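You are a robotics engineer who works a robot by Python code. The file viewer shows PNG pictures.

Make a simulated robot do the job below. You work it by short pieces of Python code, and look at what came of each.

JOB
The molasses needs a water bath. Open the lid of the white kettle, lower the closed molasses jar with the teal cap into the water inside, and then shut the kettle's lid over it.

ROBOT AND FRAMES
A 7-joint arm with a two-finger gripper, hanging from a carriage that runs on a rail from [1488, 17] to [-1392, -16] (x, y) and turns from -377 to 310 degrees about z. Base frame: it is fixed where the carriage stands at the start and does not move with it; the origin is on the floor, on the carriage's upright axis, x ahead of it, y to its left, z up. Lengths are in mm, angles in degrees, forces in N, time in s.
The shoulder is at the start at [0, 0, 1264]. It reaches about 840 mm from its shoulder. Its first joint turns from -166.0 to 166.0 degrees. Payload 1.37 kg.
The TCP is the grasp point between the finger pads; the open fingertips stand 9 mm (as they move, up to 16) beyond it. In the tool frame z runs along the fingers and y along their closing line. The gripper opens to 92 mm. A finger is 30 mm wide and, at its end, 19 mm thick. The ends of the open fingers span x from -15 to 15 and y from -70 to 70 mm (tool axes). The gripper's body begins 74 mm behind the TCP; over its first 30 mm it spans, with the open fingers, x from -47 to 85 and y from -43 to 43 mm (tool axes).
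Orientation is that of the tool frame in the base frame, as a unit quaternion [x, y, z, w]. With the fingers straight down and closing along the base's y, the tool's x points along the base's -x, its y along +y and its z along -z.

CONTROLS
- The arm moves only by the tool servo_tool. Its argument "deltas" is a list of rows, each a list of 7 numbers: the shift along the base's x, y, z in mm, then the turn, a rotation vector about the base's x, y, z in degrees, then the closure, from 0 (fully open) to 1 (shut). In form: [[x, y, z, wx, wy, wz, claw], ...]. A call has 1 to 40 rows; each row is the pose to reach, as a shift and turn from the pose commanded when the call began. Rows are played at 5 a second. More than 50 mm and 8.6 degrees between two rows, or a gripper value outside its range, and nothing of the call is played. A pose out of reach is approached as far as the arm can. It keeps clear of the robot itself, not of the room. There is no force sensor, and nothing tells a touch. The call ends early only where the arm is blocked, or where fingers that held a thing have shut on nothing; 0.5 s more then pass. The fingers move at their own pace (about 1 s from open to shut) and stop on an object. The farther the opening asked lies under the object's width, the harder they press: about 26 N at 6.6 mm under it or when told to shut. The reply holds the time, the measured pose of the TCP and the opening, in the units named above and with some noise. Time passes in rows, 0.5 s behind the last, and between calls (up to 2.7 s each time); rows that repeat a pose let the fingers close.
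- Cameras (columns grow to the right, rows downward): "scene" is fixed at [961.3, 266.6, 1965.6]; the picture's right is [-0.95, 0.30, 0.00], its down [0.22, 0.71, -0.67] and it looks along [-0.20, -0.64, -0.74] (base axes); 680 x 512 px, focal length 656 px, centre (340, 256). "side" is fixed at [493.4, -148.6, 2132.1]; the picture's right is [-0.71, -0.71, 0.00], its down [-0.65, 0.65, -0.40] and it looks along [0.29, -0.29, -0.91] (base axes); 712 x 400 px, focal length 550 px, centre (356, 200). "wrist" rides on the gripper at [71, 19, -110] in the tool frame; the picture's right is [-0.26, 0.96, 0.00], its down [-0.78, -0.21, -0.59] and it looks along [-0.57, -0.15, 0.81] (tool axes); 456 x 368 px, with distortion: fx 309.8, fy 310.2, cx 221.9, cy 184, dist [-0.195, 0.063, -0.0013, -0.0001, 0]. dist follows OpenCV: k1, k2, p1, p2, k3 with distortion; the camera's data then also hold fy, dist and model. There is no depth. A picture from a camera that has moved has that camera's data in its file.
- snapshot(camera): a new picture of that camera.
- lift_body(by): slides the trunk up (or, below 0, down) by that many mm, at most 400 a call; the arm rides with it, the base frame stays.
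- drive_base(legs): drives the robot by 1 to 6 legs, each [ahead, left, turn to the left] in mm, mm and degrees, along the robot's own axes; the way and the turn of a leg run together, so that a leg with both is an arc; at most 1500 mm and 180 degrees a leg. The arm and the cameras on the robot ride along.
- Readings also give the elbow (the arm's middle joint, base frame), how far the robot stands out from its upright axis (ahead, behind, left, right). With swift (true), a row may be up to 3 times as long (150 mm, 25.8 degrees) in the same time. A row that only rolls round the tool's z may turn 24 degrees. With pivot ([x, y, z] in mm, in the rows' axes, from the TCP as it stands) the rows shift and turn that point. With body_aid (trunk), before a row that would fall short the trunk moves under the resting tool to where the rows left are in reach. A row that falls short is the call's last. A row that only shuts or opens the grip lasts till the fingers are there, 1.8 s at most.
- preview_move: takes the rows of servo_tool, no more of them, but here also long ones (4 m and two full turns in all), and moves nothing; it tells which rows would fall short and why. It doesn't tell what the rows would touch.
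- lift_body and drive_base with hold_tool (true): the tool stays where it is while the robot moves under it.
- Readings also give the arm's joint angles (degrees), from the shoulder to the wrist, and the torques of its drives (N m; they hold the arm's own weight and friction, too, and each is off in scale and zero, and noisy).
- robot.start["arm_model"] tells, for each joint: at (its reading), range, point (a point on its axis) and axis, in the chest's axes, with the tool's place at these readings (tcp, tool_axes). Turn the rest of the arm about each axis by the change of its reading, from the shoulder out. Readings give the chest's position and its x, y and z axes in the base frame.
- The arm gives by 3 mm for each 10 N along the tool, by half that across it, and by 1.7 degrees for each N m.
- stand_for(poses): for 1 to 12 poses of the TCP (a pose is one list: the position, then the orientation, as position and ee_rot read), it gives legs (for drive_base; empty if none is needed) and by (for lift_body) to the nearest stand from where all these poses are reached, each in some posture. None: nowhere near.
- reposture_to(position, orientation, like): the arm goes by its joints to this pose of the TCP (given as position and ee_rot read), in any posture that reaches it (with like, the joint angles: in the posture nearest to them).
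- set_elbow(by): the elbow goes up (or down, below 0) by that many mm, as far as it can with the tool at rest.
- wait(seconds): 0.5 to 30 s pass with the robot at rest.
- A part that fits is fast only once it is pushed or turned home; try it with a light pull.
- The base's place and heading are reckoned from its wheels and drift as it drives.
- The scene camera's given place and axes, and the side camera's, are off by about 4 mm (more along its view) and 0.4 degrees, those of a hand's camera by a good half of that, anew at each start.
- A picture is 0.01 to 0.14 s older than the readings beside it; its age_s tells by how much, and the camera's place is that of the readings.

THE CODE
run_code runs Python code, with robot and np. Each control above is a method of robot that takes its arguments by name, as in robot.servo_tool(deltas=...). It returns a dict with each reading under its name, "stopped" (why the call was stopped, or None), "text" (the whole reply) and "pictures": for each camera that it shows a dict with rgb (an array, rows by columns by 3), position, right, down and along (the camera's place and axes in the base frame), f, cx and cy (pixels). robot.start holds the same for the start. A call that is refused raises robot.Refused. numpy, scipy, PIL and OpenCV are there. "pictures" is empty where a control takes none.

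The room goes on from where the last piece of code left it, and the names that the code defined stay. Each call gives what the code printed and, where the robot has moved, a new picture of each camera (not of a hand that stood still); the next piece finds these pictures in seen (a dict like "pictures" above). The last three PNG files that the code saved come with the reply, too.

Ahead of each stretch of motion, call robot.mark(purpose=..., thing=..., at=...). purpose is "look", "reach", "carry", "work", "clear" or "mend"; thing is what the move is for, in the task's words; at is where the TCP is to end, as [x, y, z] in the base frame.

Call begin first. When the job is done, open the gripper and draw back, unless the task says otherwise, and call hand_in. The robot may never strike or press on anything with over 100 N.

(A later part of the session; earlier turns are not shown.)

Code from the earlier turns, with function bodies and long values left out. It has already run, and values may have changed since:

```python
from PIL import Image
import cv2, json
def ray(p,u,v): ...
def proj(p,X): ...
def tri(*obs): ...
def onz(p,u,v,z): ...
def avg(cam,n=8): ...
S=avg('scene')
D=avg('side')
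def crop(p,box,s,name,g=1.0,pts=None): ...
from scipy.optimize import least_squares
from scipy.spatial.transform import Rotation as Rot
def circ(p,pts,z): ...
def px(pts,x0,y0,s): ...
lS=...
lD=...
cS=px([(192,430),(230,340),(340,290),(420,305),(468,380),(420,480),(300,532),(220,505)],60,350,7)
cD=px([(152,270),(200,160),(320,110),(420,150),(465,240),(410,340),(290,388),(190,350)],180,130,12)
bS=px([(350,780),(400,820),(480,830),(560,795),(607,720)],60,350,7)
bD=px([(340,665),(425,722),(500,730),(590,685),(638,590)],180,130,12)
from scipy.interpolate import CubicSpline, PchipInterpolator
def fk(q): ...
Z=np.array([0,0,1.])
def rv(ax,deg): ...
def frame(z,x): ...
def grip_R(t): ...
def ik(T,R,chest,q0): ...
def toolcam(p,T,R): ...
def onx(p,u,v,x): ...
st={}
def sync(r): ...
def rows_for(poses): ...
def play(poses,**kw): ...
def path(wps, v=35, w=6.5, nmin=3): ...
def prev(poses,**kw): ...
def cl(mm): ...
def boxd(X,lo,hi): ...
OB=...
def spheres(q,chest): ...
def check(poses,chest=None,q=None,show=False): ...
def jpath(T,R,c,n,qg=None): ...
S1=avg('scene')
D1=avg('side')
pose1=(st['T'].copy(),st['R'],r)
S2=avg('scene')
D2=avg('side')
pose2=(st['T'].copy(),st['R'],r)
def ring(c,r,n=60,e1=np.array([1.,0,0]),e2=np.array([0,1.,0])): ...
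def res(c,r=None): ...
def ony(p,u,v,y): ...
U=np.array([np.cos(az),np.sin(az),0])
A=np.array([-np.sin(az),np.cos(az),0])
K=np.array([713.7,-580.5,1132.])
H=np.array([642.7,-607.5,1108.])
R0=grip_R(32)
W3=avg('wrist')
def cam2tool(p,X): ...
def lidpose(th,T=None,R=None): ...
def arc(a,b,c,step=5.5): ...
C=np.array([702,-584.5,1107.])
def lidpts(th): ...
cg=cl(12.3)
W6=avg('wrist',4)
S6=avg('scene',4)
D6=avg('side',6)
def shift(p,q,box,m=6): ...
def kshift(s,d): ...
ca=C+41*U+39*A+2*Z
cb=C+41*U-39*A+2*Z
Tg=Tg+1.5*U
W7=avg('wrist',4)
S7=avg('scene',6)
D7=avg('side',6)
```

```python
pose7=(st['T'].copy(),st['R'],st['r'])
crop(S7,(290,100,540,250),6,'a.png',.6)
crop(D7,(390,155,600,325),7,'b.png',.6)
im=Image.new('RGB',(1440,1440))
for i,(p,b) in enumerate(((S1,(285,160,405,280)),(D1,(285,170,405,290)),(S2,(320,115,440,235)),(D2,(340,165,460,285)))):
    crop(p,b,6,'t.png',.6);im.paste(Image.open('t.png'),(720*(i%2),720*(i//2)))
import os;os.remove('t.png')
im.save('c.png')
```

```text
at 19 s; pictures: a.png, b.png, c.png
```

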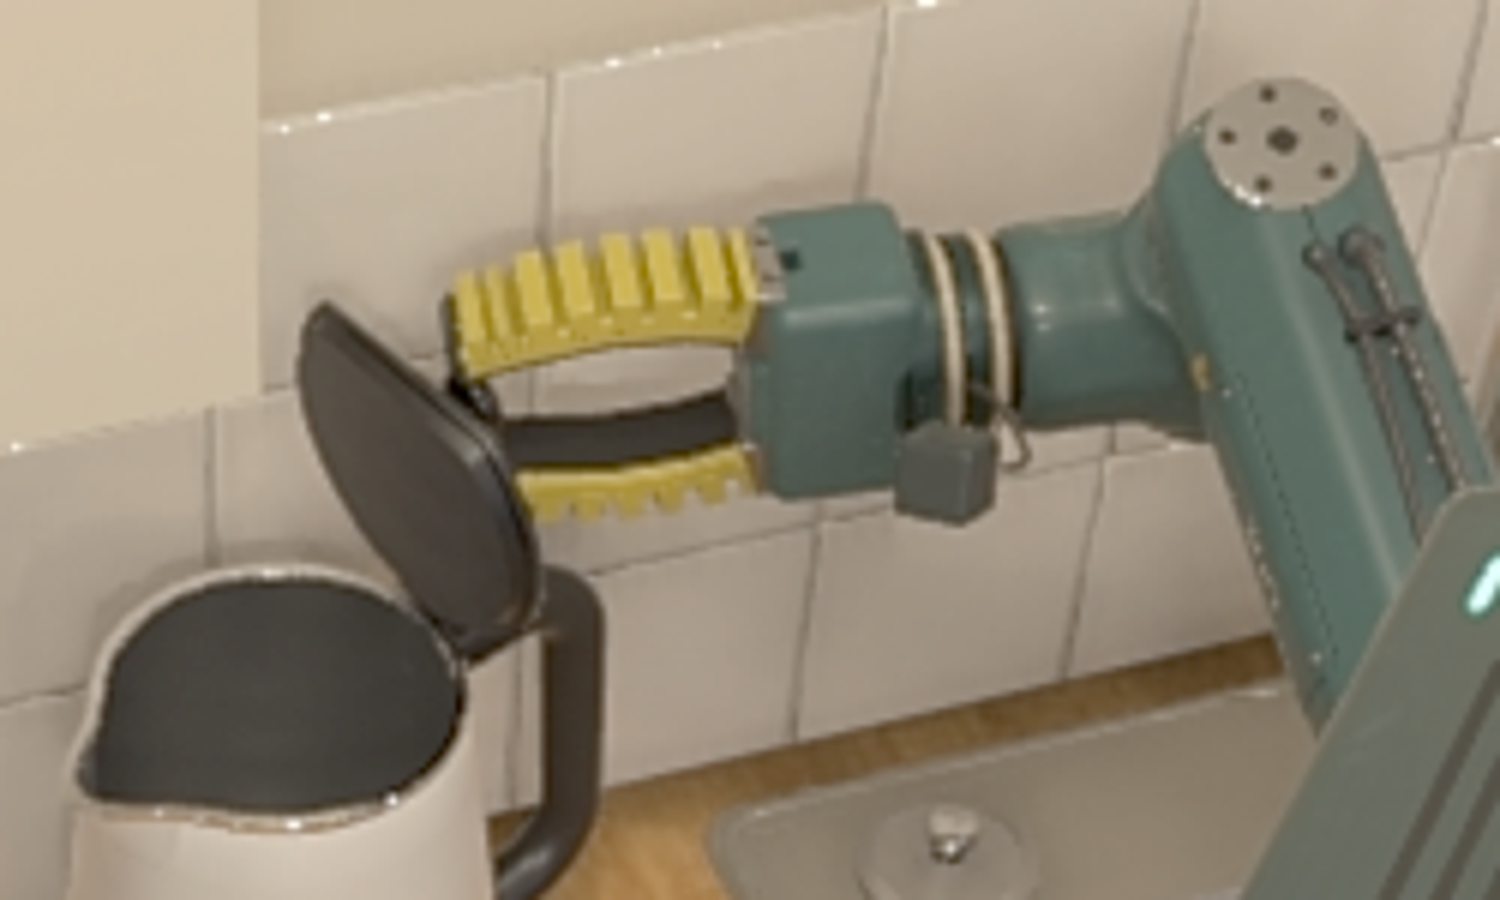

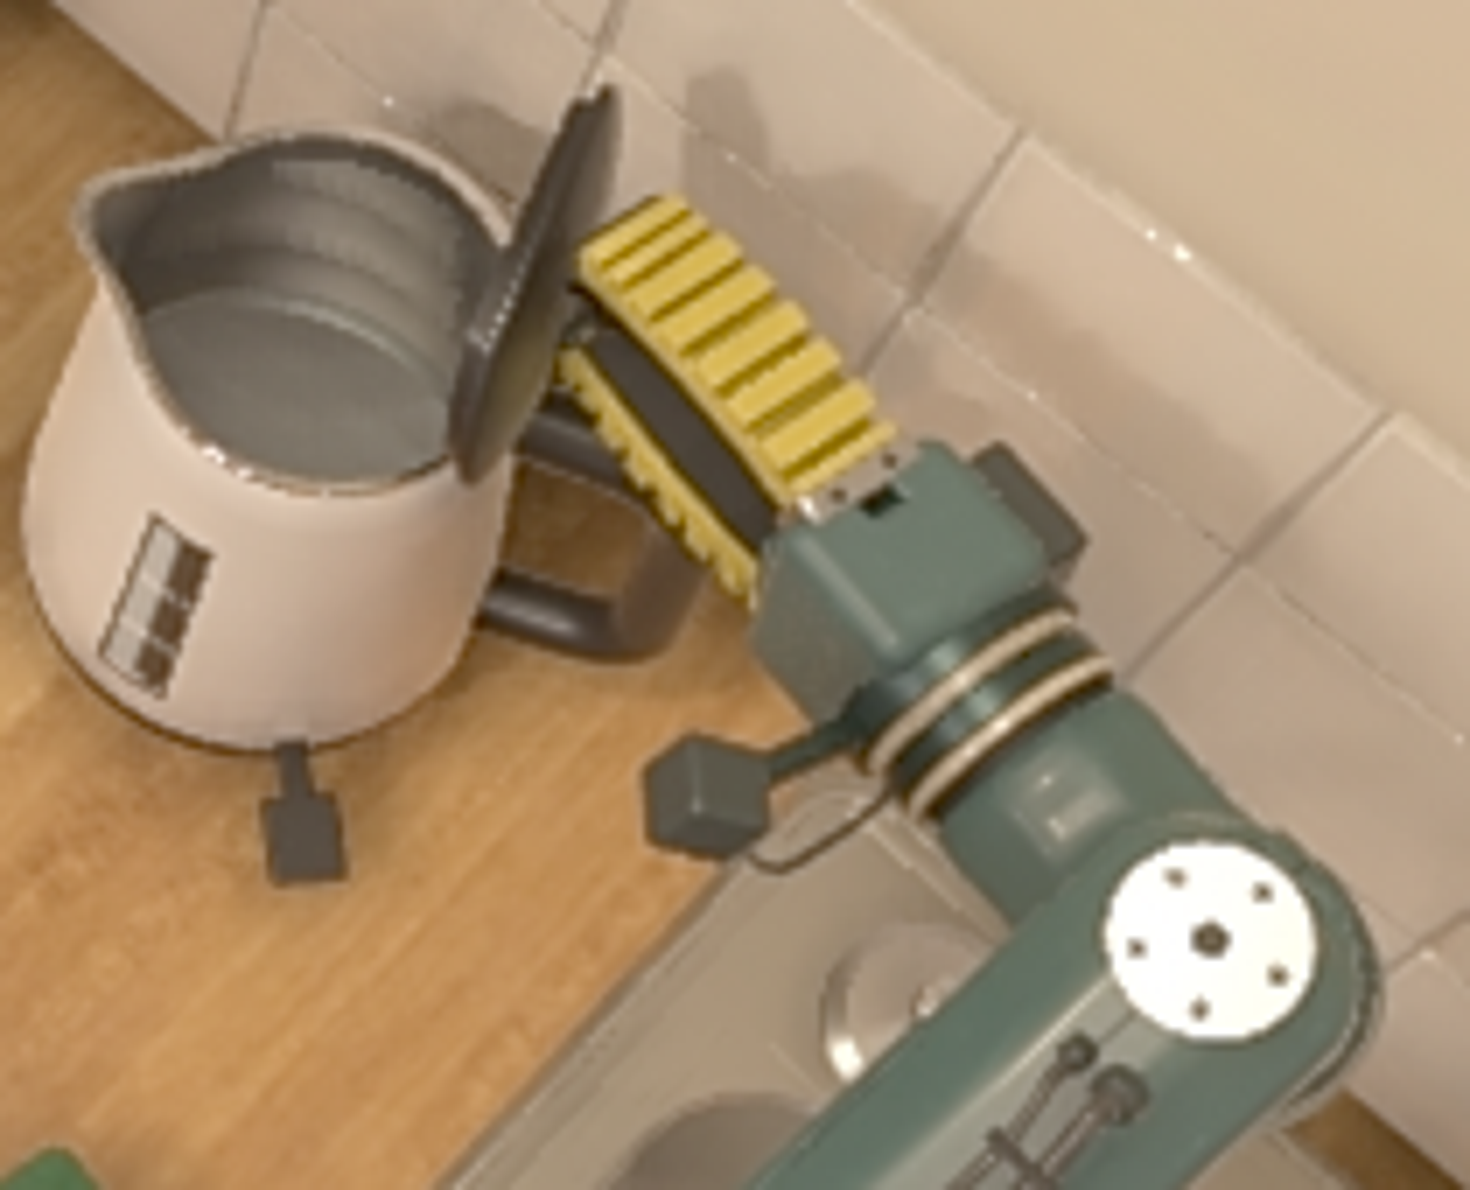

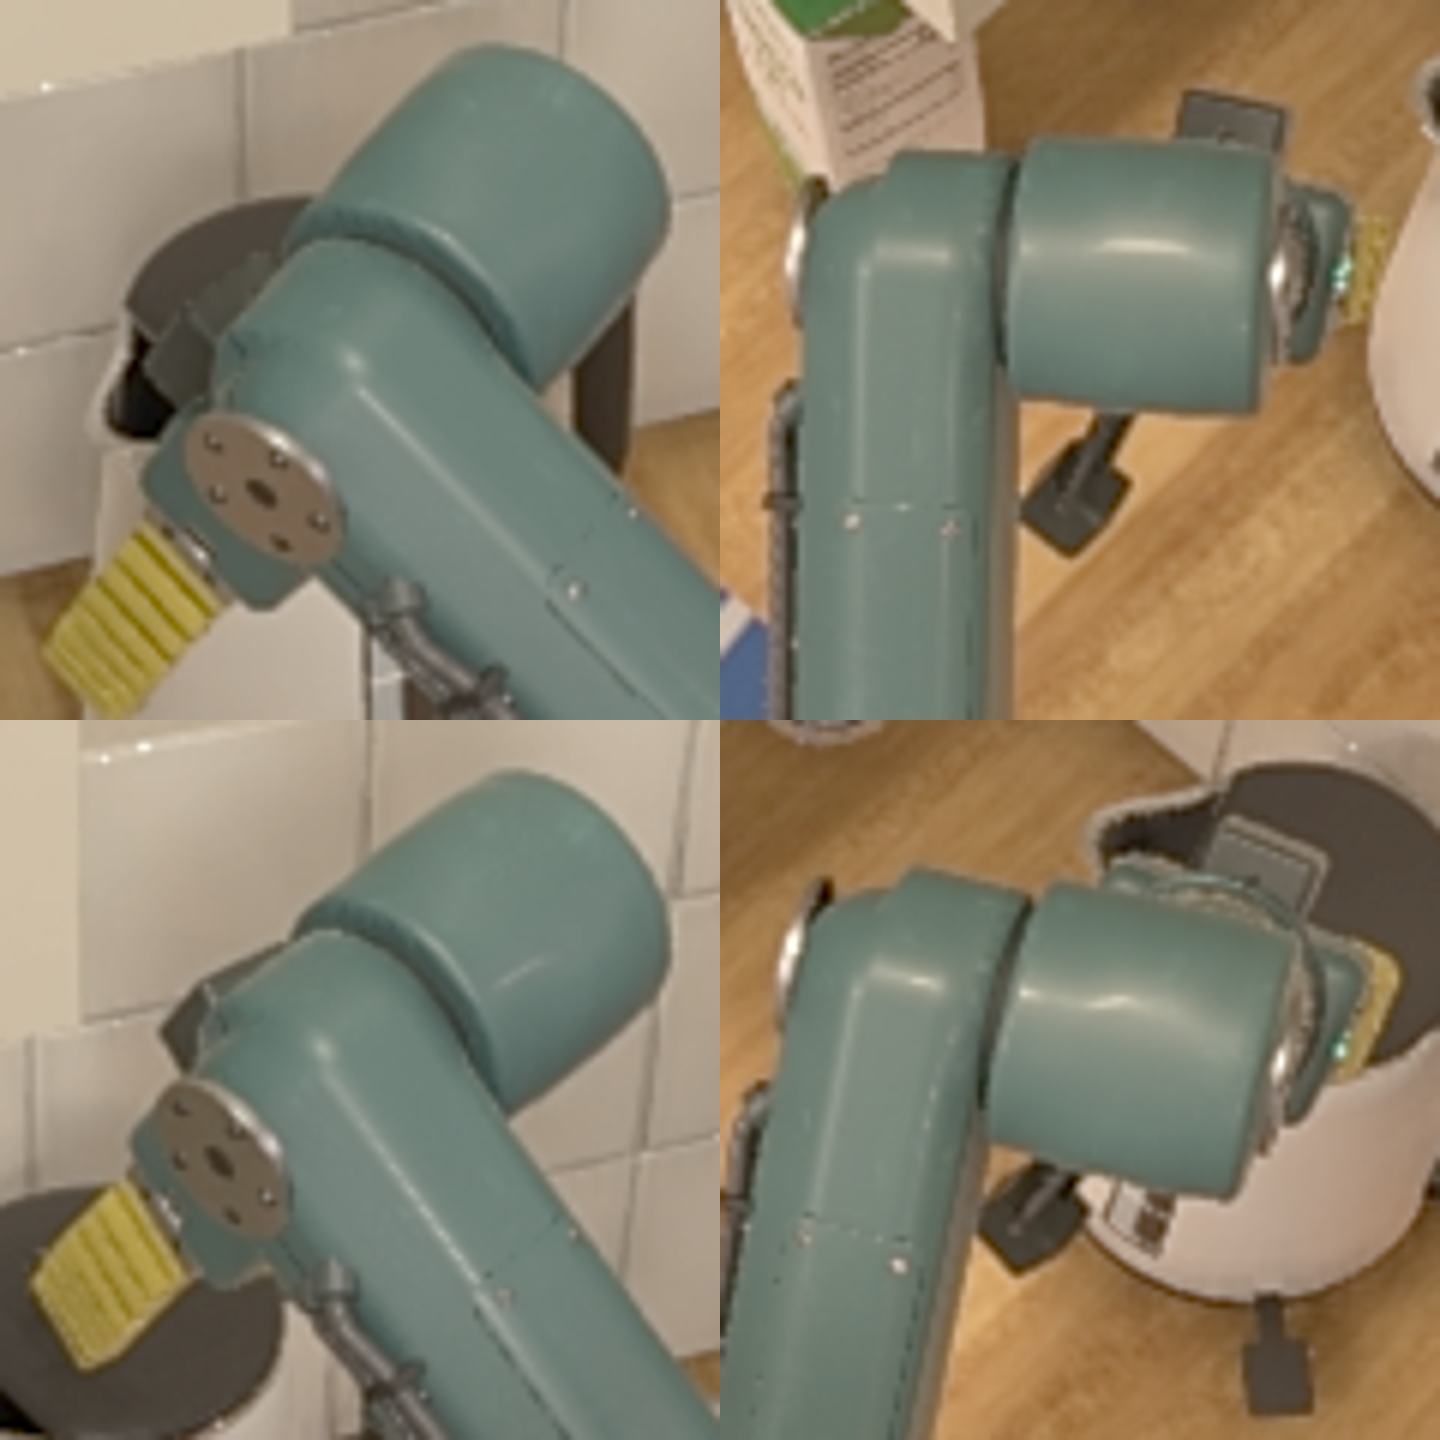

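```python
def wristax(r):
    q=np.array(r['joint angles']);R=Rot.from_quat(r['ee_rot']);Wc=np.array(r['position'])-R.apply([0,0,223])
    p=fk(q)[2][5];q2=q.copy();q2[4]+=180;d=fk(q2)[2][5]-p;d=np.array(r['chest axes']).T@d
    return Wc,d/np.linalg.norm(d)
def adj(p,x):
    q=dict(p);R=Rot.from_rotvec(np.radians(x[3:6]));q['position']=p['position']+x[:3]
    for k in('right','down','along'):q[k]=R.apply(p[k])
    return q
capobs=[(pose7[2],'S',(290+1282/6,100+140/6)),(pose7[2],'D',(390+1209/7,155+940/7)),(pose1[2],'S',(285+261/6,160+493/6)),(pose2[2],'S',(320+219/6,115+(1162-720)/6)),(pose1[2],'D',(285+(800-720)/6,170+254/6)),(pose2[2],'D',(340+(798-720)/6,165+(955-720)/6))]
known=[(K,(295+35.7,183+24.3),(395+38,163+27)),(np.array([777.5,-555.5,1106]),(295+6.5,183+46),(395+6,163+20)),(H-15.5*A,(295+63,183+13.3),(395+72.5,163+41))]
shared=[((333.2,166.3),(326.5,177)),((60+330/7,350+411/7),(180+308/12,130+249/12)),((280+747/7,175+818/7),(380+371/7,155+835/7)),((293,427),(286,268)),((397,388.5),(351,322)),((448.5,237),(523.5,297.5))]
def f(x):
    s=adj(S,x[:6]);d=adj(D,x[6:12]);o=[x[:3]/4,x[3:6]/.4,x[6:9]/4,x[9:12]/.4]
    for r,c,uv in capobs:
        Wc,a=wristax(r);o.append((proj(s if c=='S' else d,Wc+a*x[12])[0]-uv)/.9)
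    for X,a,b in known:o+=[(proj(s,X)[0]-a)/.8,(proj(d,X)[0]-b)/.8]
    for i,(a,b) in enumerate(shared):
        X=x[13+3*i:16+3*i];o+=[(proj(s,X)[0]-a)/.8,(proj(d,X)[0]-b)/.8]
    return np.concatenate(o)
x0=np.r_[np.zeros(12),90,np.concatenate([tri((S,*a),(D,*b))[0] for a,b in shared])]
F=least_squares(f,x0,loss='soft_l1');print(F.x[:13],F.x[13:].reshape(-1,3),F.fun[12:],sep='\n')
xS,xD=F.x[:6],F.x[6:12];Sa,Da=adj(S7,xS),adj(D7,xD)
for z in (1107,1110):print(z,circ(Sa,lS,z),circ(Da,lD,z))
iS=px([(108,690),(150,622),(220,583),(300,576),(370,595),(430,640),(457,705),(435,765),(380,800),(300,812),(220,808)],290,100,6)
iD=px([(235,160),(300,138),(380,148),(450,190),(500,245),(440,460),(380,480),(310,478),(240,452),(185,412),(150,355)],390,155,7)
print('inner',circ(Sa,iS,1105.5),circ(Da,iD,1105.5))
def ua(X): X=np.atleast_2d(X)-C;return np.c_[X@U,X@A,X[:,2]]
print('spout inner',ua([onz(Da,*q,1105.5) for q in px([(225,163),(170,178),(110,190),(93,210),(105,255),(135,320)],390,155,7)]))
print('lid',ua([tri((Sa,290+a/6,100+b/6),(Da,390+c/7,155+d/7))[0] for a,b,c,d in[(327,302,605,88),(492,432,482,352),(312,322,572,103),(472,445,462,338)]]))
for z in (1048,1052,1056): print(z,circ(Sa,cS,z),circ(Da,cD,z))
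for z in (900,905,910): print(z,circ(Sa,bS,z),circ(Da,bD,z))
kb=px([(180,860),(260,920),(390,948),(520,920),(610,855)],280,175,7)
for z in (900,905,910):print('kbase',z,circ(Sa,kb,z))
wl=px([(150,315),(230,290),(320,300),(390,340),(440,395)],390,155,7)
for z in (990,1000,1010,1020,1030): print('water',z,np.linalg.norm(ua([onz(Da,*q,z) for q in wl])[:,:2],axis=1))
print('cab',onz(Sa,0,234,F.x[15]),onz(Da,160,30,F.x[15]),onz(Da,473,45,F.x[15]))
T7=np.array(pose7[2]['position']);R7=Rot.from_quat(pose7[2]['ee_rot'])
def box(lo,hi,n=8):
    o=[]
    for k in range(3):
        i,j=[a for a in range(3) if a!=k]
        for a in (lo[i],hi[i]):
            for b in (lo[j],hi[j]):
                for t in np.linspace(lo[k],hi[k],n):
                    v=np.zeros(3);v[i]=a;v[j]=b;v[k]=t;o.append(v)
    return np.array(o)
G=np.r_[box([-25,-43,-115],[25,43,-74]),box([-47,-17,-115],[-25,17,-80]),ring([0,0,-125],35),ring([0,0,-145],35),ring([0,0,-175],33),box([60,7,-128],[86,32,-102])]
Wc,a=wristax(pose7[2]);e1=R7.apply([0,0,1]);e2=np.cross(a,e1)
GW=np.r_[T7+R7.apply(G),ring(Wc+a*F.x[12],23,40,e1,e2),ring(Wc+a*33,33,40,e1,e2),ring(Wc-a*33,33,40,e1,e2)]
crop(Sa,(290,100,540,250),6,'a.png',.6,pts=np.r_[GW,lidpts(81)]);crop(Da,(390,155,600,325),7,'b.png',.6,pts=np.r_[GW,lidpts(81)])
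```

```text
[ 0.46 -0.84 -0.13 -0.21  0.2   0.38  0.95 -0.4   0.4   0.22  0.   -0.01 94.68]
[[ 773.84 -364.33 1417.12]
 [1152.77 -327.51 1055.22]
 [ 617.89 -512.21  931.48]
 [ 872.42 -291.7   903.11]
 [ 672.94 -306.62  912.66]
 [ 441.1  -609.65  942.23]]
[ 0.32 -0.3  -0.24 -0.19 -0.13 -0.43 -0.13  0.52  0.58 -0.69 -0.11  0.16  0.62  0.21 -0.36  0.26  0.44  6.1  -1.22  0.48 -0.45 -1.05  1.96 -1.48
 -0.06 -0.04  0.01  0.08 -0.04 -0.03  0.01  0.08  0.04  0.03 -0.   -0.06  0.44  0.25 -0.01 -0.77 -0.8  -0.36 -0.01  1.61 -0.34 -0.19  0.    0.4 ]
1107 (array([ 702.4, -586.1,   58.3]), np.float64(0.8)) (array([ 700.9, -585.8,   58.3]), np.float64(1.3))
1110 (array([ 703.3, -583.1,   58.1]), np.float64(0.8)) (array([ 700.3, -584.5,   58.1]), np.float64(1.3))
inner (array([ 701.4, -582.8,   54.2]), np.float64(2.2)) (array([ 699.9, -583.8,   54.6]), np.float64(1.2))
spout inner [[ 44.03 -29.01  -1.5 ]
 [ 56.84 -17.5   -1.5 ]
 [ 71.41  -6.41  -1.5 ]
 [ 73.41   1.7   -1.5 ]
 [ 64.47  13.68  -1.5 ]
 [ 48.37  29.11  -1.5 ]]
lid [[-49.18 -41.27 102.5 ]
 [-45.57  45.85 109.9 ]
 [-41.87 -36.69  99.9 ]
 [-39.66  43.38 106.6 ]]
1048 (array([1154.6, -333.2,   30.2]), np.float64(1.0)) (array([1157.7, -328.8,   29.1]), np.float64(0.7))
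1052 (array([1153.7, -330.6,   30.1]), np.float64(1.0)) (array([1155.2, -328.1,   29. ]), np.float64(0.8))
1056 (array([1152.9, -328. ,   30. ]), np.float64(1.0)) (array([1152.8, -327.5,   28.9]), np.float64(0.8))
900 (array([1155.7, -334.3,   33. ]), np.float64(0.9)) (array([1159. , -328.7,   32.4]), np.float64(0.8))
905 (array([1154.8, -331.5,   32.8]), np.float64(0.8)) (array([1156.3, -327.9,   32.3]), np.float64(0.8))
910 (array([1153.9, -328.7,   32.7]), np.float64(0.9)) (array([1153.6, -327.2,   32.2]), np.float64(0.8))
kbase 900 (array([ 700.5, -594.6,   77.4]), np.float64(0.4))
kbase 905 (array([ 701.8, -590.5,   77. ]), np.float64(0.4))
kbase 910 (array([ 703. , -586.6,   76.7]), np.float64(0.4))
water 990 [60.8  56.75 54.04 53.3  55.77]
water 1000 [58.31 52.69 49.39 49.04 52.7 ]
water 1010 [55.98 48.84 44.74 44.86 49.95]
water 1020 [54.02 45.17 39.96 40.79 47.39]
water 1030 [52.29 41.55 35.32 36.85 45.22]
cab [1180.5 -361.7 1417.1] [1162.6 -356.2 1417.1] [ 778.4 -696.8 1417.1]
at 19 s; pictures: a.png, b.png
```

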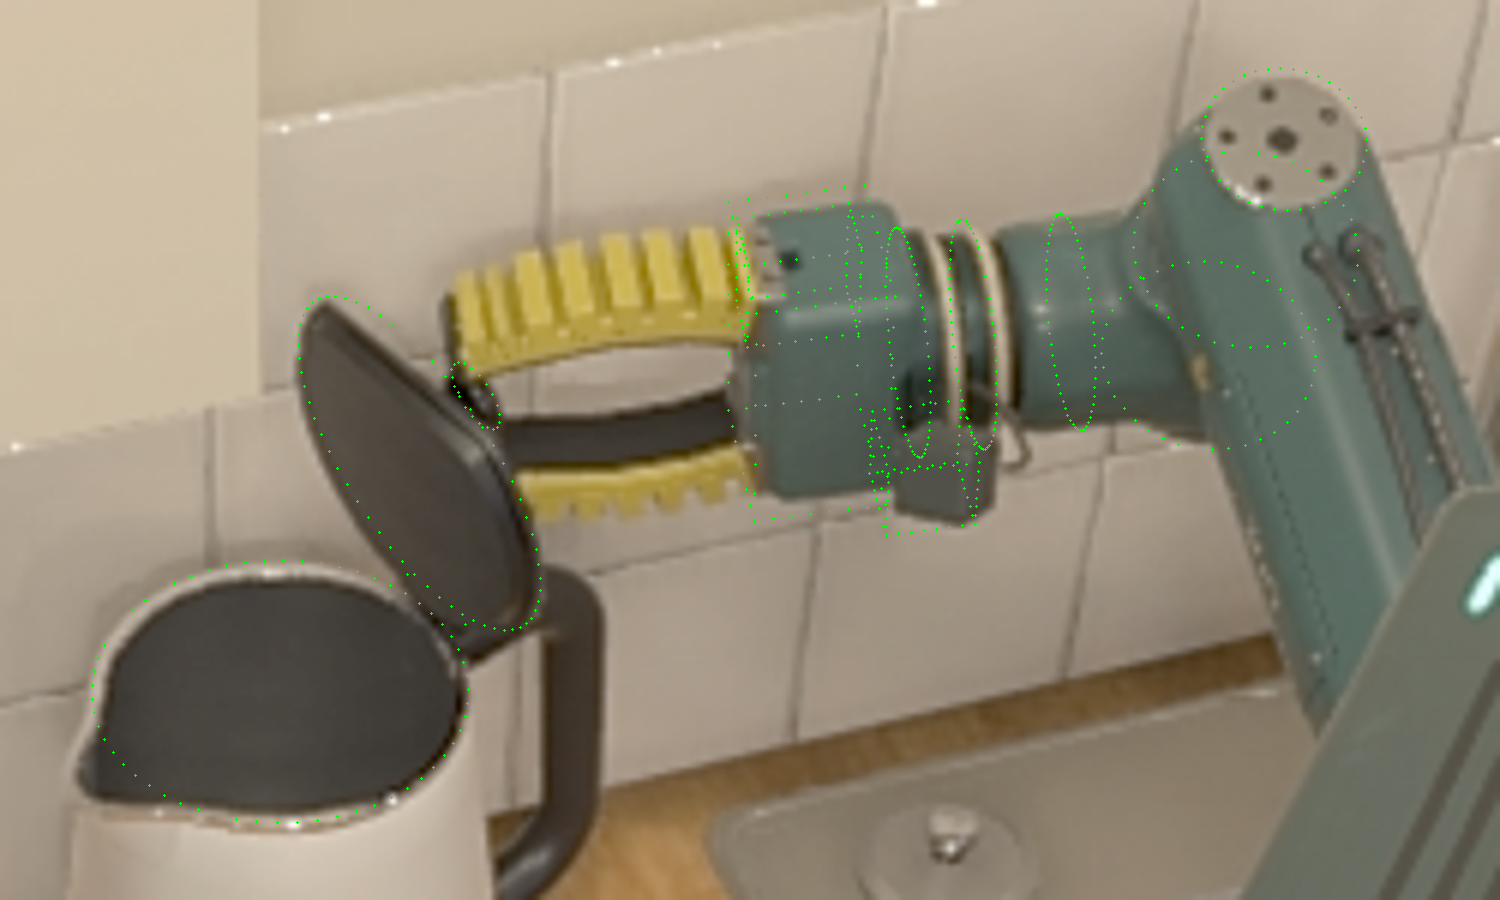

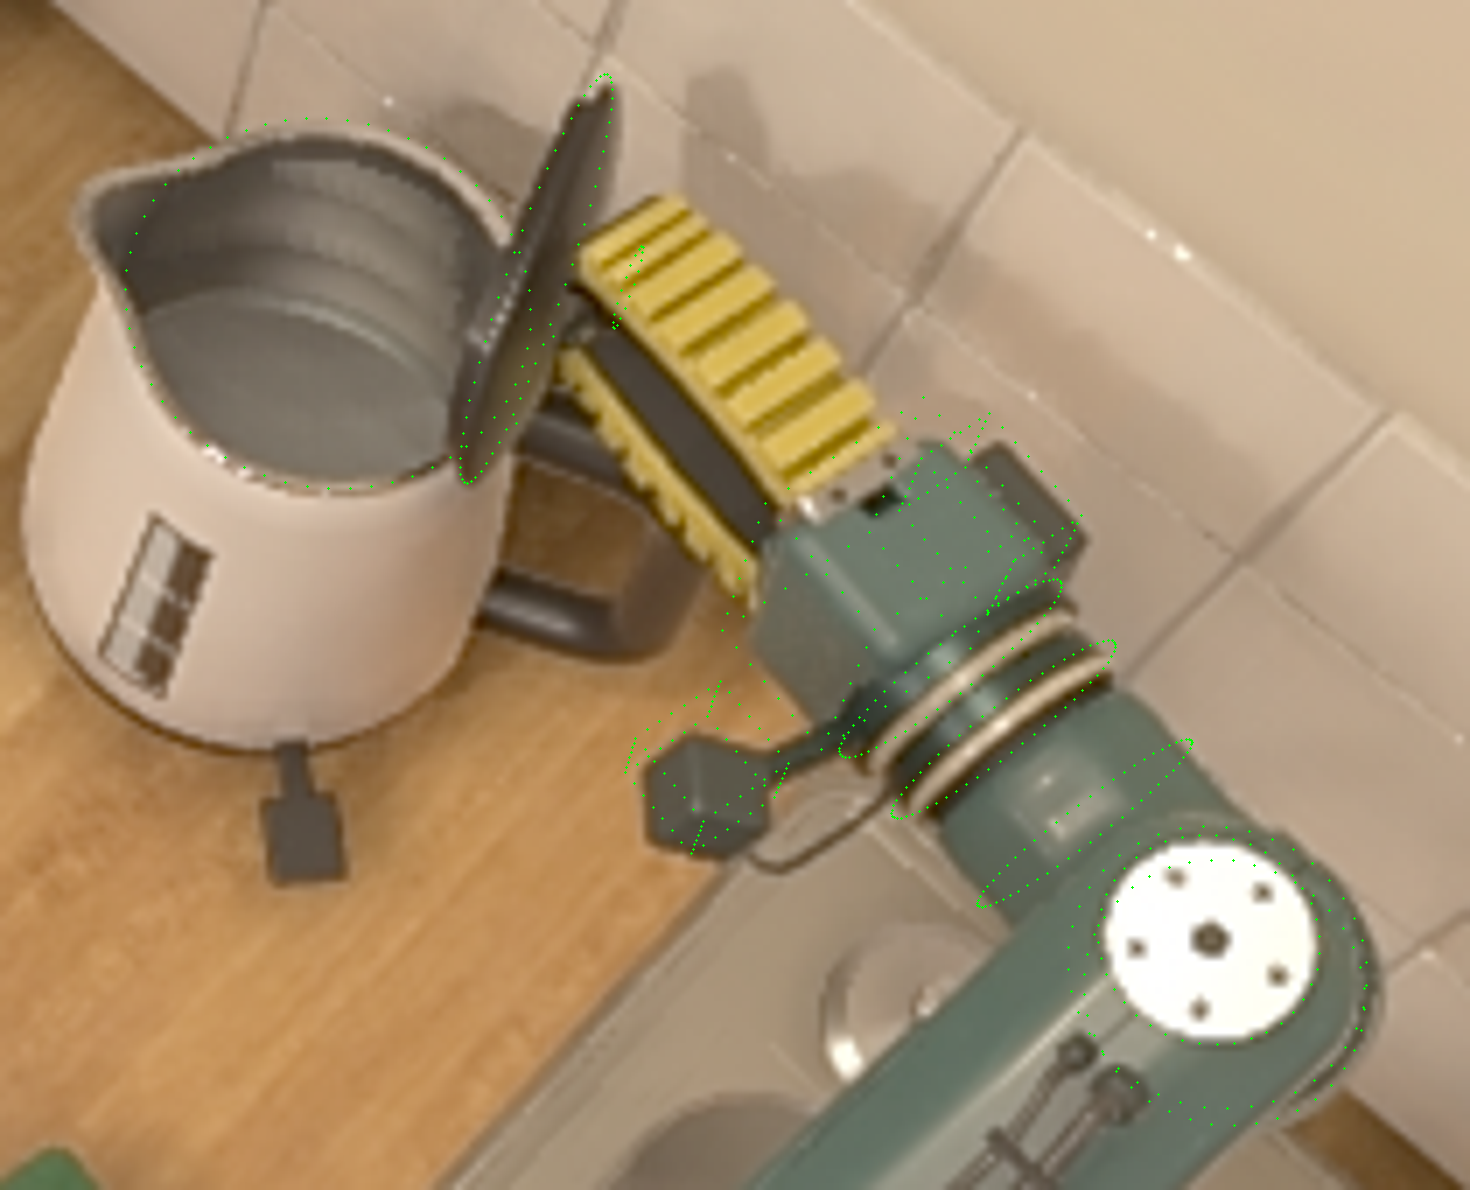

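```python
print('milk',[onz(Sa,*q,1143) for q in [(193.5,277),(235,274),(235,305),(192.5,309)]],[onz(Sa,*q,908) for q in [(212,380),(248,377)]])
print('pan',circ(Da,[(156,245),(170,212),(205,196),(245,208),(257,238),(240,275),(200,292),(168,277)],950),circ(Sa,[(136,500),(160,450),(210,426),(260,440),(282,485)],950))
print('timer',tri((Sa,152,382),(Da,261,162)))
C=np.array([701.3,-584.3,1106.5]);H=np.array([642.1,-607.0,1108.])
def cyl(r,z0,z1,nz,n=28): return np.concatenate([ring([0,0,z],r,n) for z in np.linspace(z0,z1,nz)])
def fingerpts(op):
    zs=np.linspace(-74,4,14);y=np.interp(zs,[-74,-63,-39,-15,4],[43,45,48.8,48.8,46.4])+(op-55.7)/2*np.interp(zs,[-74,4],[0,1.05])
    return np.array([[x,s*yy,z] for z,yy in zip(zs,y) for s in(-1,1) for x in(-15,0,15)]+[[x,s*(op/2+5),13] for s in(-1,1) for x in(-15,15)])
GD=6 # TCP under the cap's top
JAR=np.r_[cyl(33,25-GD,146-GD,14),cyl(30,-GD,17-GD,2)]
BODY=np.r_[box([-23,-43,-128],[23,43,-74]),box([-47,-17,-120],[-25,17,-88],4),cyl(36,-190,-128,5,16),box([58,5,-135],[87,35,-100],3)]
def kframe(X): X=X-C;return X@U,X@A,X[:,2]
def sd_k(X):
    u,a,h=kframe(X);r=np.hypot(u,a);ph=np.abs(np.degrees(np.arctan2(a,u)))
    hh=np.minimum(h,-2)
    mid=56.6-0.1*(hh+2)+np.interp(ph,[0,5,12,17,31,40],[19,17.5,11.5,6,1,0])*np.clip(1+hh/28,0,1)
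    return np.hypot(r-mid,h-hh)-2.2
def sd_l(X,th=81):
    Y=H+rv(A,th).apply(X-H);u,a,h=kframe(Y);r=np.hypot(u,a)
    def disc(R_,uc,h0,h1):
        d1=np.maximum(r-R_,u-uc);d2=np.maximum(h0-h,h-h1);return np.hypot(np.maximum(d1,0),np.maximum(d2,0))+np.minimum(np.maximum(d1,d2),0)
    return np.minimum(disc(59,43,0,10),disc(53.5,41,-6,1))
def sd_box(X,lo,hi):
    d=np.maximum(np.array(lo)-X,X-np.array(hi));return np.linalg.norm(np.maximum(d,0),axis=1)+np.minimum(d.max(1),0)
def armpts(T,R,chest):
    z=R.apply([0,0,1]);Wc=T-223*z;f=Wc-chest;f[2]=0;f/=np.linalg.norm(f);f=f+[0,0,.2]
    for i in range(2):
        f/=np.linalg.norm(f);a=np.cross(f,z);a/=np.linalg.norm(a);fe=Wc+60*a;f=fe-chest;f[2]=0;f/=np.linalg.norm(f);f=f+[0,0,.2]
    f/=np.linalg.norm(f);e=np.cross(a,f)
    return np.concatenate([ring(Wc+a*s,r,12,f,e) for s,r in((-38,35),(0,35),(33,35),(60,33),(88,30),(96,23))]+[ring(fe-f*s,36,12,a,e) for s in (50,100,150,200)])
def clear(T,R,chest,op=56.5,jar=True):
    J=T+R.apply(JAR);Fp=T+R.apply(fingerpts(op));B=T+R.apply(BODY);Ap=armpts(T,R,chest)
    return np.array([sd_k(J).min(),sd_k(Fp).min(),min(sd_l(J).min() if jar else 99,sd_l(Fp).min(),sd_l(B).min()),sd_box(np.r_[Ap,B],[774,-900,1415],[2000,-362,2300]).min()])
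chest=np.array([665,8.5,1354.])
hs=np.array([155,130,105,80,55,30,5,-20,-45.])
def mk(h,v):
    u,a,tu,ta,yaw=v  # tu, ta: lean of the hand toward +U, +A
    return C+u*U+a*A+h*Z,frame(-(Z+np.tan(np.radians(tu))*U+np.tan(np.radians(ta))*A),rv(Z,yaw).apply(A))
from scipy.optimize import minimize
want=np.array([11,6,8,18.]);wt=np.array([1,1.5,1.3,.7])
hh=np.linspace(155,-45,25)
def knots(x): return np.r_[x.reshape(-1,5),[[4.5,0,0.5,0,0]]]
def fr(x):
    V=knots(x);Vs=PchipInterpolator(-hs,V)(-hh)
    c=np.array([clear(*mk(h,v),chest) for h,v in zip(hh,Vs)])
    return np.r_[(np.maximum(0,want-c)*wt).ravel(),(np.diff(V,2,axis=0)*[.15,.15,.4,.4,.4]).ravel(),V[:,4]*.15,V[:,3]*.03,V[:,2]*.03]
ta0=np.array([27,27,27,26,22,14,7,2.]);x0=np.c_[np.full(8,10.),np.maximum(hs[:-1],0)*np.tan(np.radians(ta0))+[0,0,3,6,10,10,5,0],np.zeros(8),ta0,np.zeros(8)].ravel()
O=least_squares(fr,x0,diff_step=None,max_nfev=25)
V=knots(O.x);print(np.c_[hs,V])
for h,v in zip(hh,PchipInterpolator(-hs,V)(-hh)):print(round(h),clear(*mk(h,v),chest))
```

```text
milk [array([ 981.9, -476.8, 1143. ]), array([ 915.3, -463.1, 1143. ]), array([ 927.9, -398.9, 1143. ]), array([ 993.6, -410.8, 1143. ])] [array([ 993.4, -426.9,  908. ]), array([ 928.1, -413.5,  908. ])]
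pan (array([1031.8, -199.3,  115.2]), np.float64(2.5)) (array([1030.8, -198.8,  114.1]), np.float64(0.5))
timer (array([1092.9, -418.5,  961.4]), [0.7, 0.7])
[[155.     9.79  78.06  -1.17  26.66  -0.14]
 [130.    10.52  69.24  -0.3   28.71   2.  ]
 [105.    11.56  62.71   1.03  30.87   4.14]
 [ 80.    12.26  51.86   3.43  30.07   5.17]
 [ 55.    11.14  36.52   6.25  25.33   3.36]
 [ 30.     9.18  17.11   4.73  16.42   0.46]
 [  5.     6.1    1.46   3.71   9.04  -1.6 ]
 [-20.     1.2    0.44   4.74   4.39  -0.96]
 [-45.     4.5    0.     0.5    0.     0.  ]]
155 [ 17.26 139.43  19.34  29.66]
147 [ 13.32 130.75  19.29  28.36]
138 [ 11.97 122.19  19.42  26.96]
130 [ 12.38 113.74  19.43  25.54]
122 [ 12.54 105.43  19.56  24.3 ]
113 [12.3  97.05 17.9  23.19]
105 [10.65 88.   13.36 22.  ]
97 [10.22 78.84  8.63 19.39]
88 [ 9.32 69.52  7.58 16.02]
80 [ 8.6  60.15  7.12 14.55]
72 [ 7.79 50.76  7.19 17.04]
63 [ 7.38 41.52  7.03 20.12]
55 [ 6.9  32.78  7.58 25.76]
47 [ 6.86 24.87  7.72 30.35]
38 [ 7.81 17.92  7.88 34.04]
30 [ 9.66 12.48  7.94 38.17]
22 [10.21 10.64  7.89 42.27]
13 [10.89  5.42  7.77 47.48]
5 [13.79  6.05  7.74 54.05]
-3 [17.59  5.34  7.45 61.84]
-12 [20.06  5.22  7.08 70.3 ]
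-20 [22.45  5.09  7.66 78.73]
-28 [24.98  4.47  7.33 86.16]
-37 [24.62  3.04  6.43 92.64]
-45 [23.3   1.62  5.38 99.02]
at 19 s; pictures: none, as the robot has not moved
```

```python
OB['cab']=([774,-800,1415],[2000,-358,2300]);OB['milk']=([915,-490,890],[996,-398,1152]);OB['kettle']=([630,-660,890],[778,-515,1108]);OB['lid']=([615,-665,1100],[680,-540,1215])
J=np.array([1153.5,-328.5,1054.]);dj=np.array([665,8.5,0])-J*[1,1,0];dj/=np.linalg.norm(dj)
def lean(d,t): t=np.radians(t);return frame(-(Z*np.cos(t)+d*np.sin(t)),d)
RJ=lean(dj,10)
Tb=st['T']+st['R'].apply([0,0,-35])+5*A
pp=path([(Tb,st['R'],cl(40)),([610,-470,1165],rv(A,-58)*R0,cl(50)),([735,-385,1090],rv(A,-15)*lean(rv(Z,22).apply(A),18),cl(70)),([855,-262,1040],RJ,cl(84))],v=36,w=6.5)
print(len(pp));check(pp[3:],show=True);prev(pp)
rr=np.array(rows_for(pp));print(np.linalg.norm(np.diff(rr[:,:3],axis=0),axis=1).max(),np.linalg.norm(np.diff(rr[:,3:6],axis=0),axis=1).max())
```

```text
21
0 [ 594. -541. 1183.] [ 97.  19.  72.  31.  76. -91.  25.] 0.0
1 [ 600. -505. 1175.] [ 95.   7.  82.  39.  69. -94.  26.] 0.0
2 [ 608. -476. 1167.] [ 92.  -2.  88.  46.  62. -97.  26.] 0.0
3 [ 616. -460. 1160.] [ 89.  -7.  91.  50.  56. -98.  25.] 0.0
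4 [ 626. -448. 1152.] [  85.  -10.   93.   53.   51. -100.   23.] 0.0
5 [ 638. -438. 1144.] [  81.  -11.   93.   54.   45. -102.   21.] 0.0
6 [ 653. -430. 1135.] [  77.  -10.   93.   55.   40. -103.   17.] 0.0
7 [ 668. -423. 1126.] [  72.   -9.   92.   54.   35. -105.   14.] 0.0
8 [ 685. -415. 1116.] [  68.   -7.   91.   53.   30. -107.   11.] 0.0
9 [ 703. -406. 1107.] [  63.   -6.   89.   51.   25. -108.    8.] 0.0
10 [ 721. -395. 1097.] [  58.   -4.   88.   50.   20. -109.    6.] 0.0
11 [ 739. -382. 1088.] [  53.   -3.   87.   49.   16. -110.    4.] 0.0
12 [ 759. -364. 1079.] [  48.   -2.   86.   47.   11. -110.    4.] 0.0
13 [ 781. -342. 1069.] [  43.   -1.   85.   46.    7. -111.    4.] 0.0
14 [ 805. -317. 1059.] [  37.    0.   84.   44.    3. -112.    5.] 0.0
15 [ 829. -290. 1050.] [  31.    3.   82.   41.    1. -112.    6.] 0.0
16 [ 846. -272. 1043.] [  28.    5.   80.   39.   -1. -113.    7.] 0.0
17 [ 855. -262. 1040.] [  26.    6.   79.   38.   -2. -113.    8.] 0.0
ik err 0.0 {'cab': (107, 12), 'cabhandle': (309, 17), 'wall': (117, 0), 'milk': (103, 15), 'tap': (71, 0), 'bottle': (223, 11), 'kettle': (46, 1), 'lid': (-4, 0)}
every row is in reach
37.834190343973056 8.044591576325667
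at 19 s; pictures: scene, wrist, side
```

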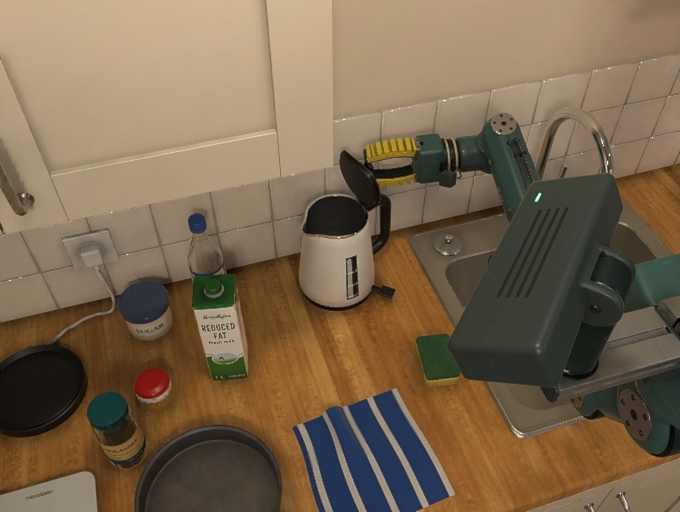

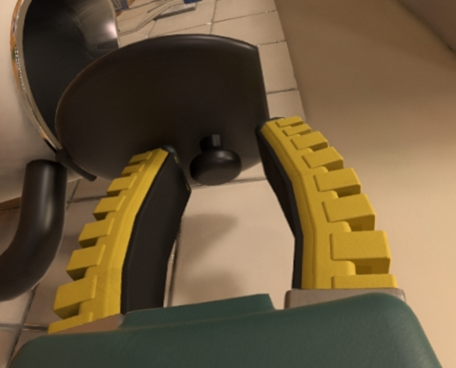

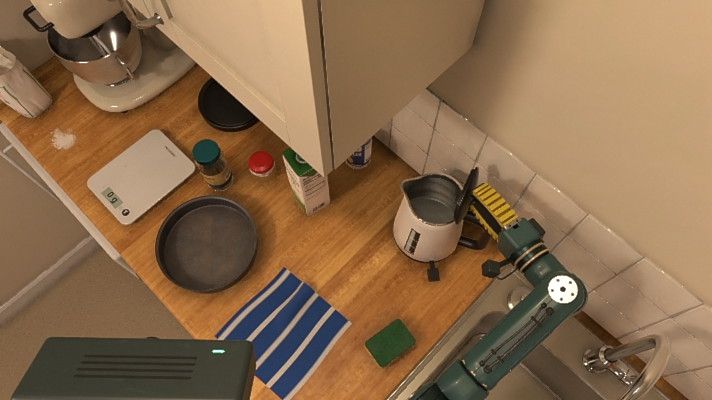

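```python
cc=[min(sd_l(T+R.apply(np.r_[fingerpts(92*(1-c)),BODY])).min(),sd_k(T+R.apply(np.r_[fingerpts(92*(1-c)),BODY])).min()) for T,R,c in pp];print(np.round(cc))
assert min(cc[2:])>15
robot.mark(purpose='reach',thing='molasses jar',at=[1153,-328,1048])
r=play(pp)
assert r['stopped'] is None
S8=avg('scene',6);D8=avg('side',6)
r=robot.lift_body(by=90);print(r['position'],r['stopped'])
r=robot.drive_base(legs=[[208,4.6,0]]);print(r['text']);sync(r)
W9=avg('wrist',6);pose9=(st['T'].copy(),st['R'],r)
crop(W9,(0,0,456,368),3,'a.png',.7,pts=np.r_[ring(J,29.5),ring(J-146*Z,32.5)])
```

```text
[ 13.  30.  23.  22.  35.  59.  73.  82.  83.  81.  79.  79.  79.  83.  94. 111. 134. 163. 194. 217. 229.]
time_s: 23.4
position: [856.2, -261.4, 1040.5]
ee_rot: [0.297, 0.951, -0.027, 0.083]
opening: 85.3
joint angles: [24.9, 6.2, 80.1, 35.9, -1.9, -112.3, 8.3]
joint torques: [1.16, 13.67, 13.49, 6.72, -0.71, 0.33, -0.04]
elbow: [610.8, -70.2, 1132.3]
joints allow a turn about the tool's z of: [160.0, -180.0]
trunk travel left (down, up): [-382.0, 278.0]
robot x, y, heading: [454.3, 6.6, -1.0]
stands out: [453.0, 94.0, 94.0, 324.0]
chest position: [454.4, 6.1, 1264.2]
chest axes: [[0.9999, -0.0101, 0.0], [0.0101, 0.9999, 0.0], [0.0, 0.0, 1.0]]
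stopped None err [1.2 0.6 0.5] [-0.1   0.06 -0.1 ]
[857.1, -261.7, 1129.2] None
time_s: 26.8
position: [1065.7, -260.1, 1130.6]
ee_rot: [0.299, 0.95, -0.027, 0.083]
opening: 85.3
joint angles: [25.0, 5.8, 82.7, 32.7, -1.8, -111.3, 8.4]
joint torques: [0.9, 13.86, 13.29, 6.23, -0.74, 0.3, -0.03]
elbow: [818.4, -65.6, 1227.4]
trunk travel left (down, up): [-471.0, 189.0]
robot x, y, heading: [664.4, 6.0, -0.8]
stands out: [454.0, 94.0, 94.0, 325.0]
chest position: [664.5, 8.2, 1352.0]
chest axes: [[0.9999, -0.0149, 0.0], [0.0149, 0.9999, -0.0001], [0.0, 0.0001, 1.0]]
at 27 s; pictures: scene, wrist, side, a.png
```

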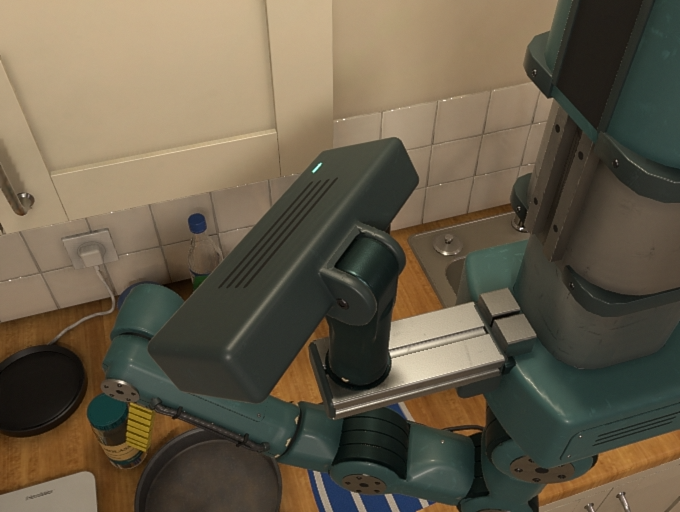

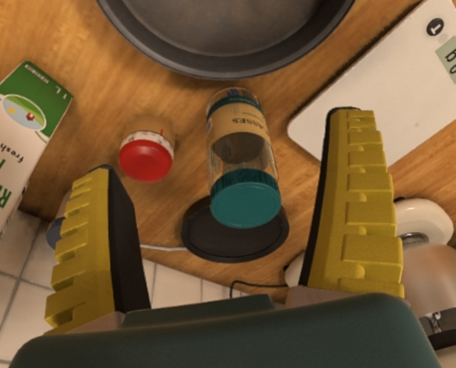

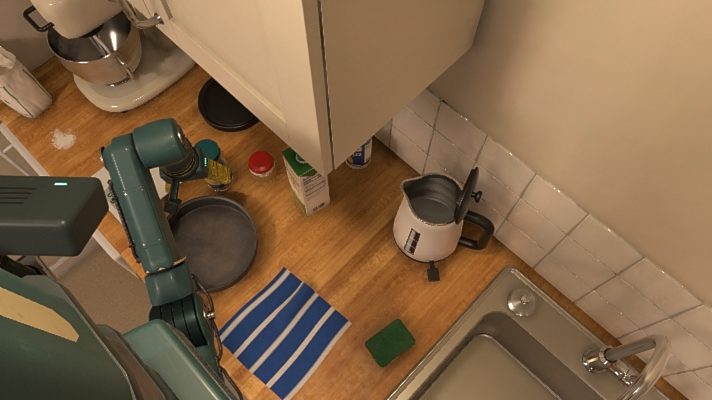

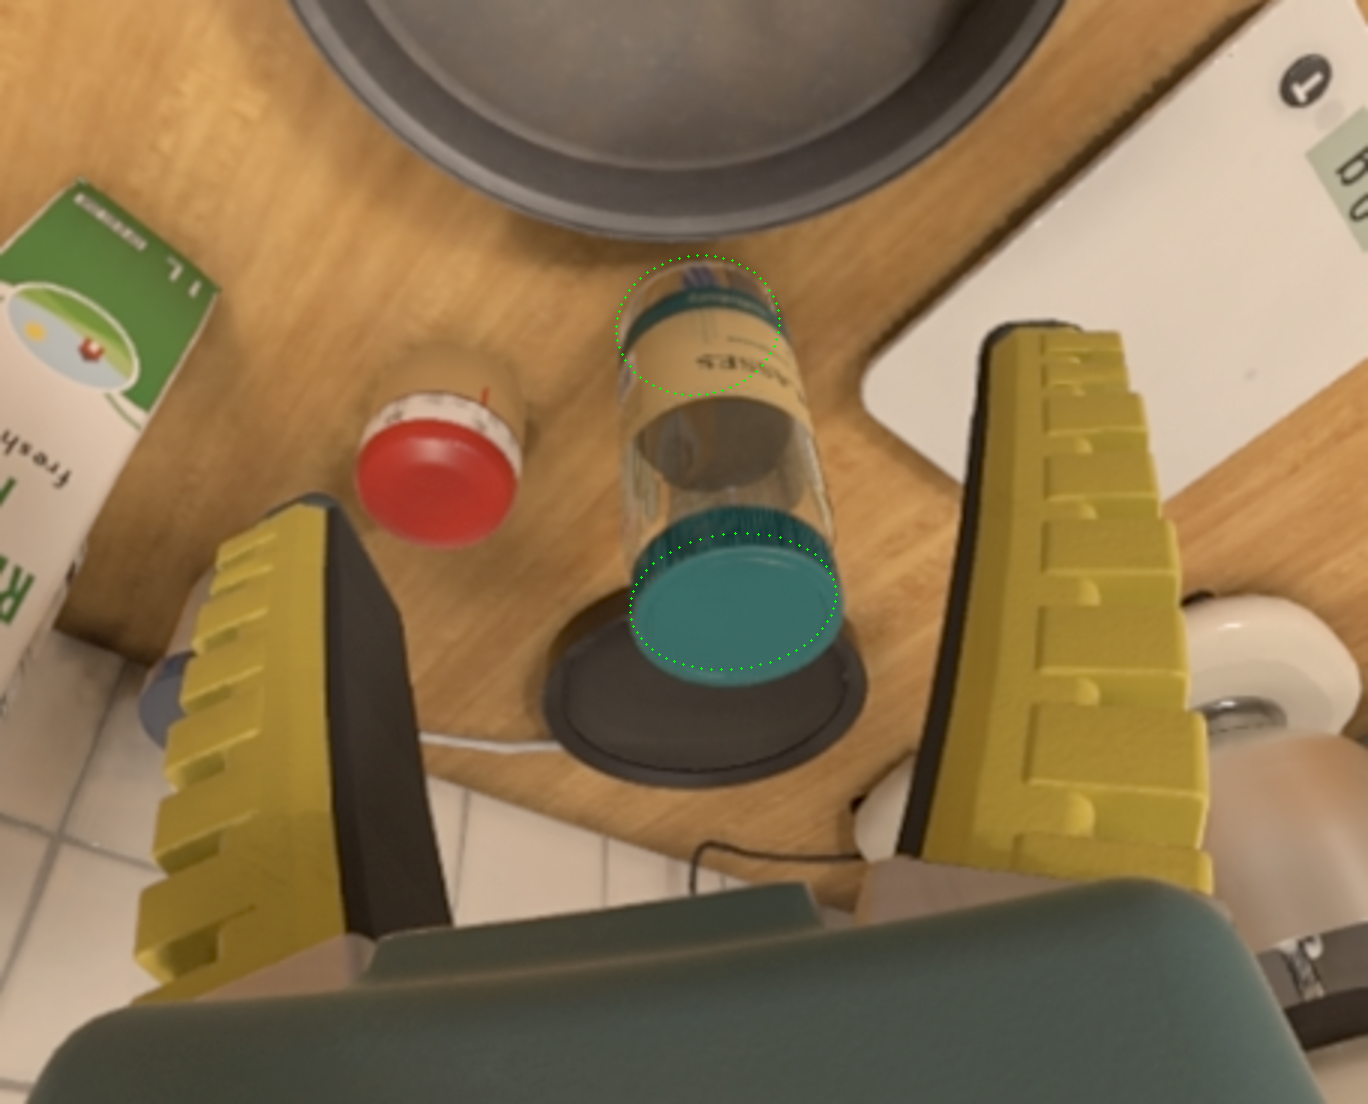

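```python
c9=px([(629,622),(645,655),(680,677),(730,686),(780,675),(825,647),(843,607),(828,570),(790,548),(745,543),(690,554),(648,582)],0,0,3)
for z in (1054,1058,1062):print(z,circ(W9,c9,z))
J=np.array([1154,-328.5,1059.])
pp=path([(J+18*dj+35*Z,RJ,cl(84))],v=28);check(pp)
r=play(pp)
W10=avg('wrist',6);pose10=(st['T'].copy(),st['R'],r)
crop(W10,(130,20,330,250),6,'a.png',.7,pts=np.r_[ring(J,29.5),ring(J-150*Z,32.5)])
```

```text
1054 (array([1158.6, -332.1,   31.4]), np.float64(1.0))
1058 (array([1155. , -328.8,   30.7]), np.float64(0.9))
1062 (array([1151.4, -325.6,   30. ]), np.float64(0.9))
ik err 0.0 {'cab': (71, 4), 'cabhandle': (81, 3), 'wall': (328, 5), 'milk': (104, 3), 'tap': (608, 0), 'bottle': (239, 5), 'kettle': (343, 0), 'lid': (419, 0)}
time_s: 28.3
position: [1140.1, -319.0, 1092.5]
ee_rot: [0.296, 0.952, -0.024, 0.081]
opening: 85.3
joint angles: [27.3, 35.2, 54.9, 16.8, -1.0, -97.1, 6.1]
joint torques: [0.81, 18.67, 13.62, 6.9, -0.82, 0.29, -0.07]
elbow: [881.6, -108.5, 1258.4]
joints allow a turn about the tool's z of: [160.0, -170.0]
trunk travel left (down, up): [-471.0, 189.0]
robot x, y, heading: [664.4, 8.7, -0.8]
stands out: [528.0, 94.0, 94.0, 382.0]
chest position: [665.0, 7.9, 1352.4]
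chest axes: [[0.9999, -0.0149, 0.0001], [0.0149, 0.9999, -0.0002], [-0.0001, 0.0002, 1.0]]
stopped None err [ 0.92 -0.72 -1.5 ] [0.28 0.19 0.07]
at 28 s; pictures: scene, wrist, side, a.png
```

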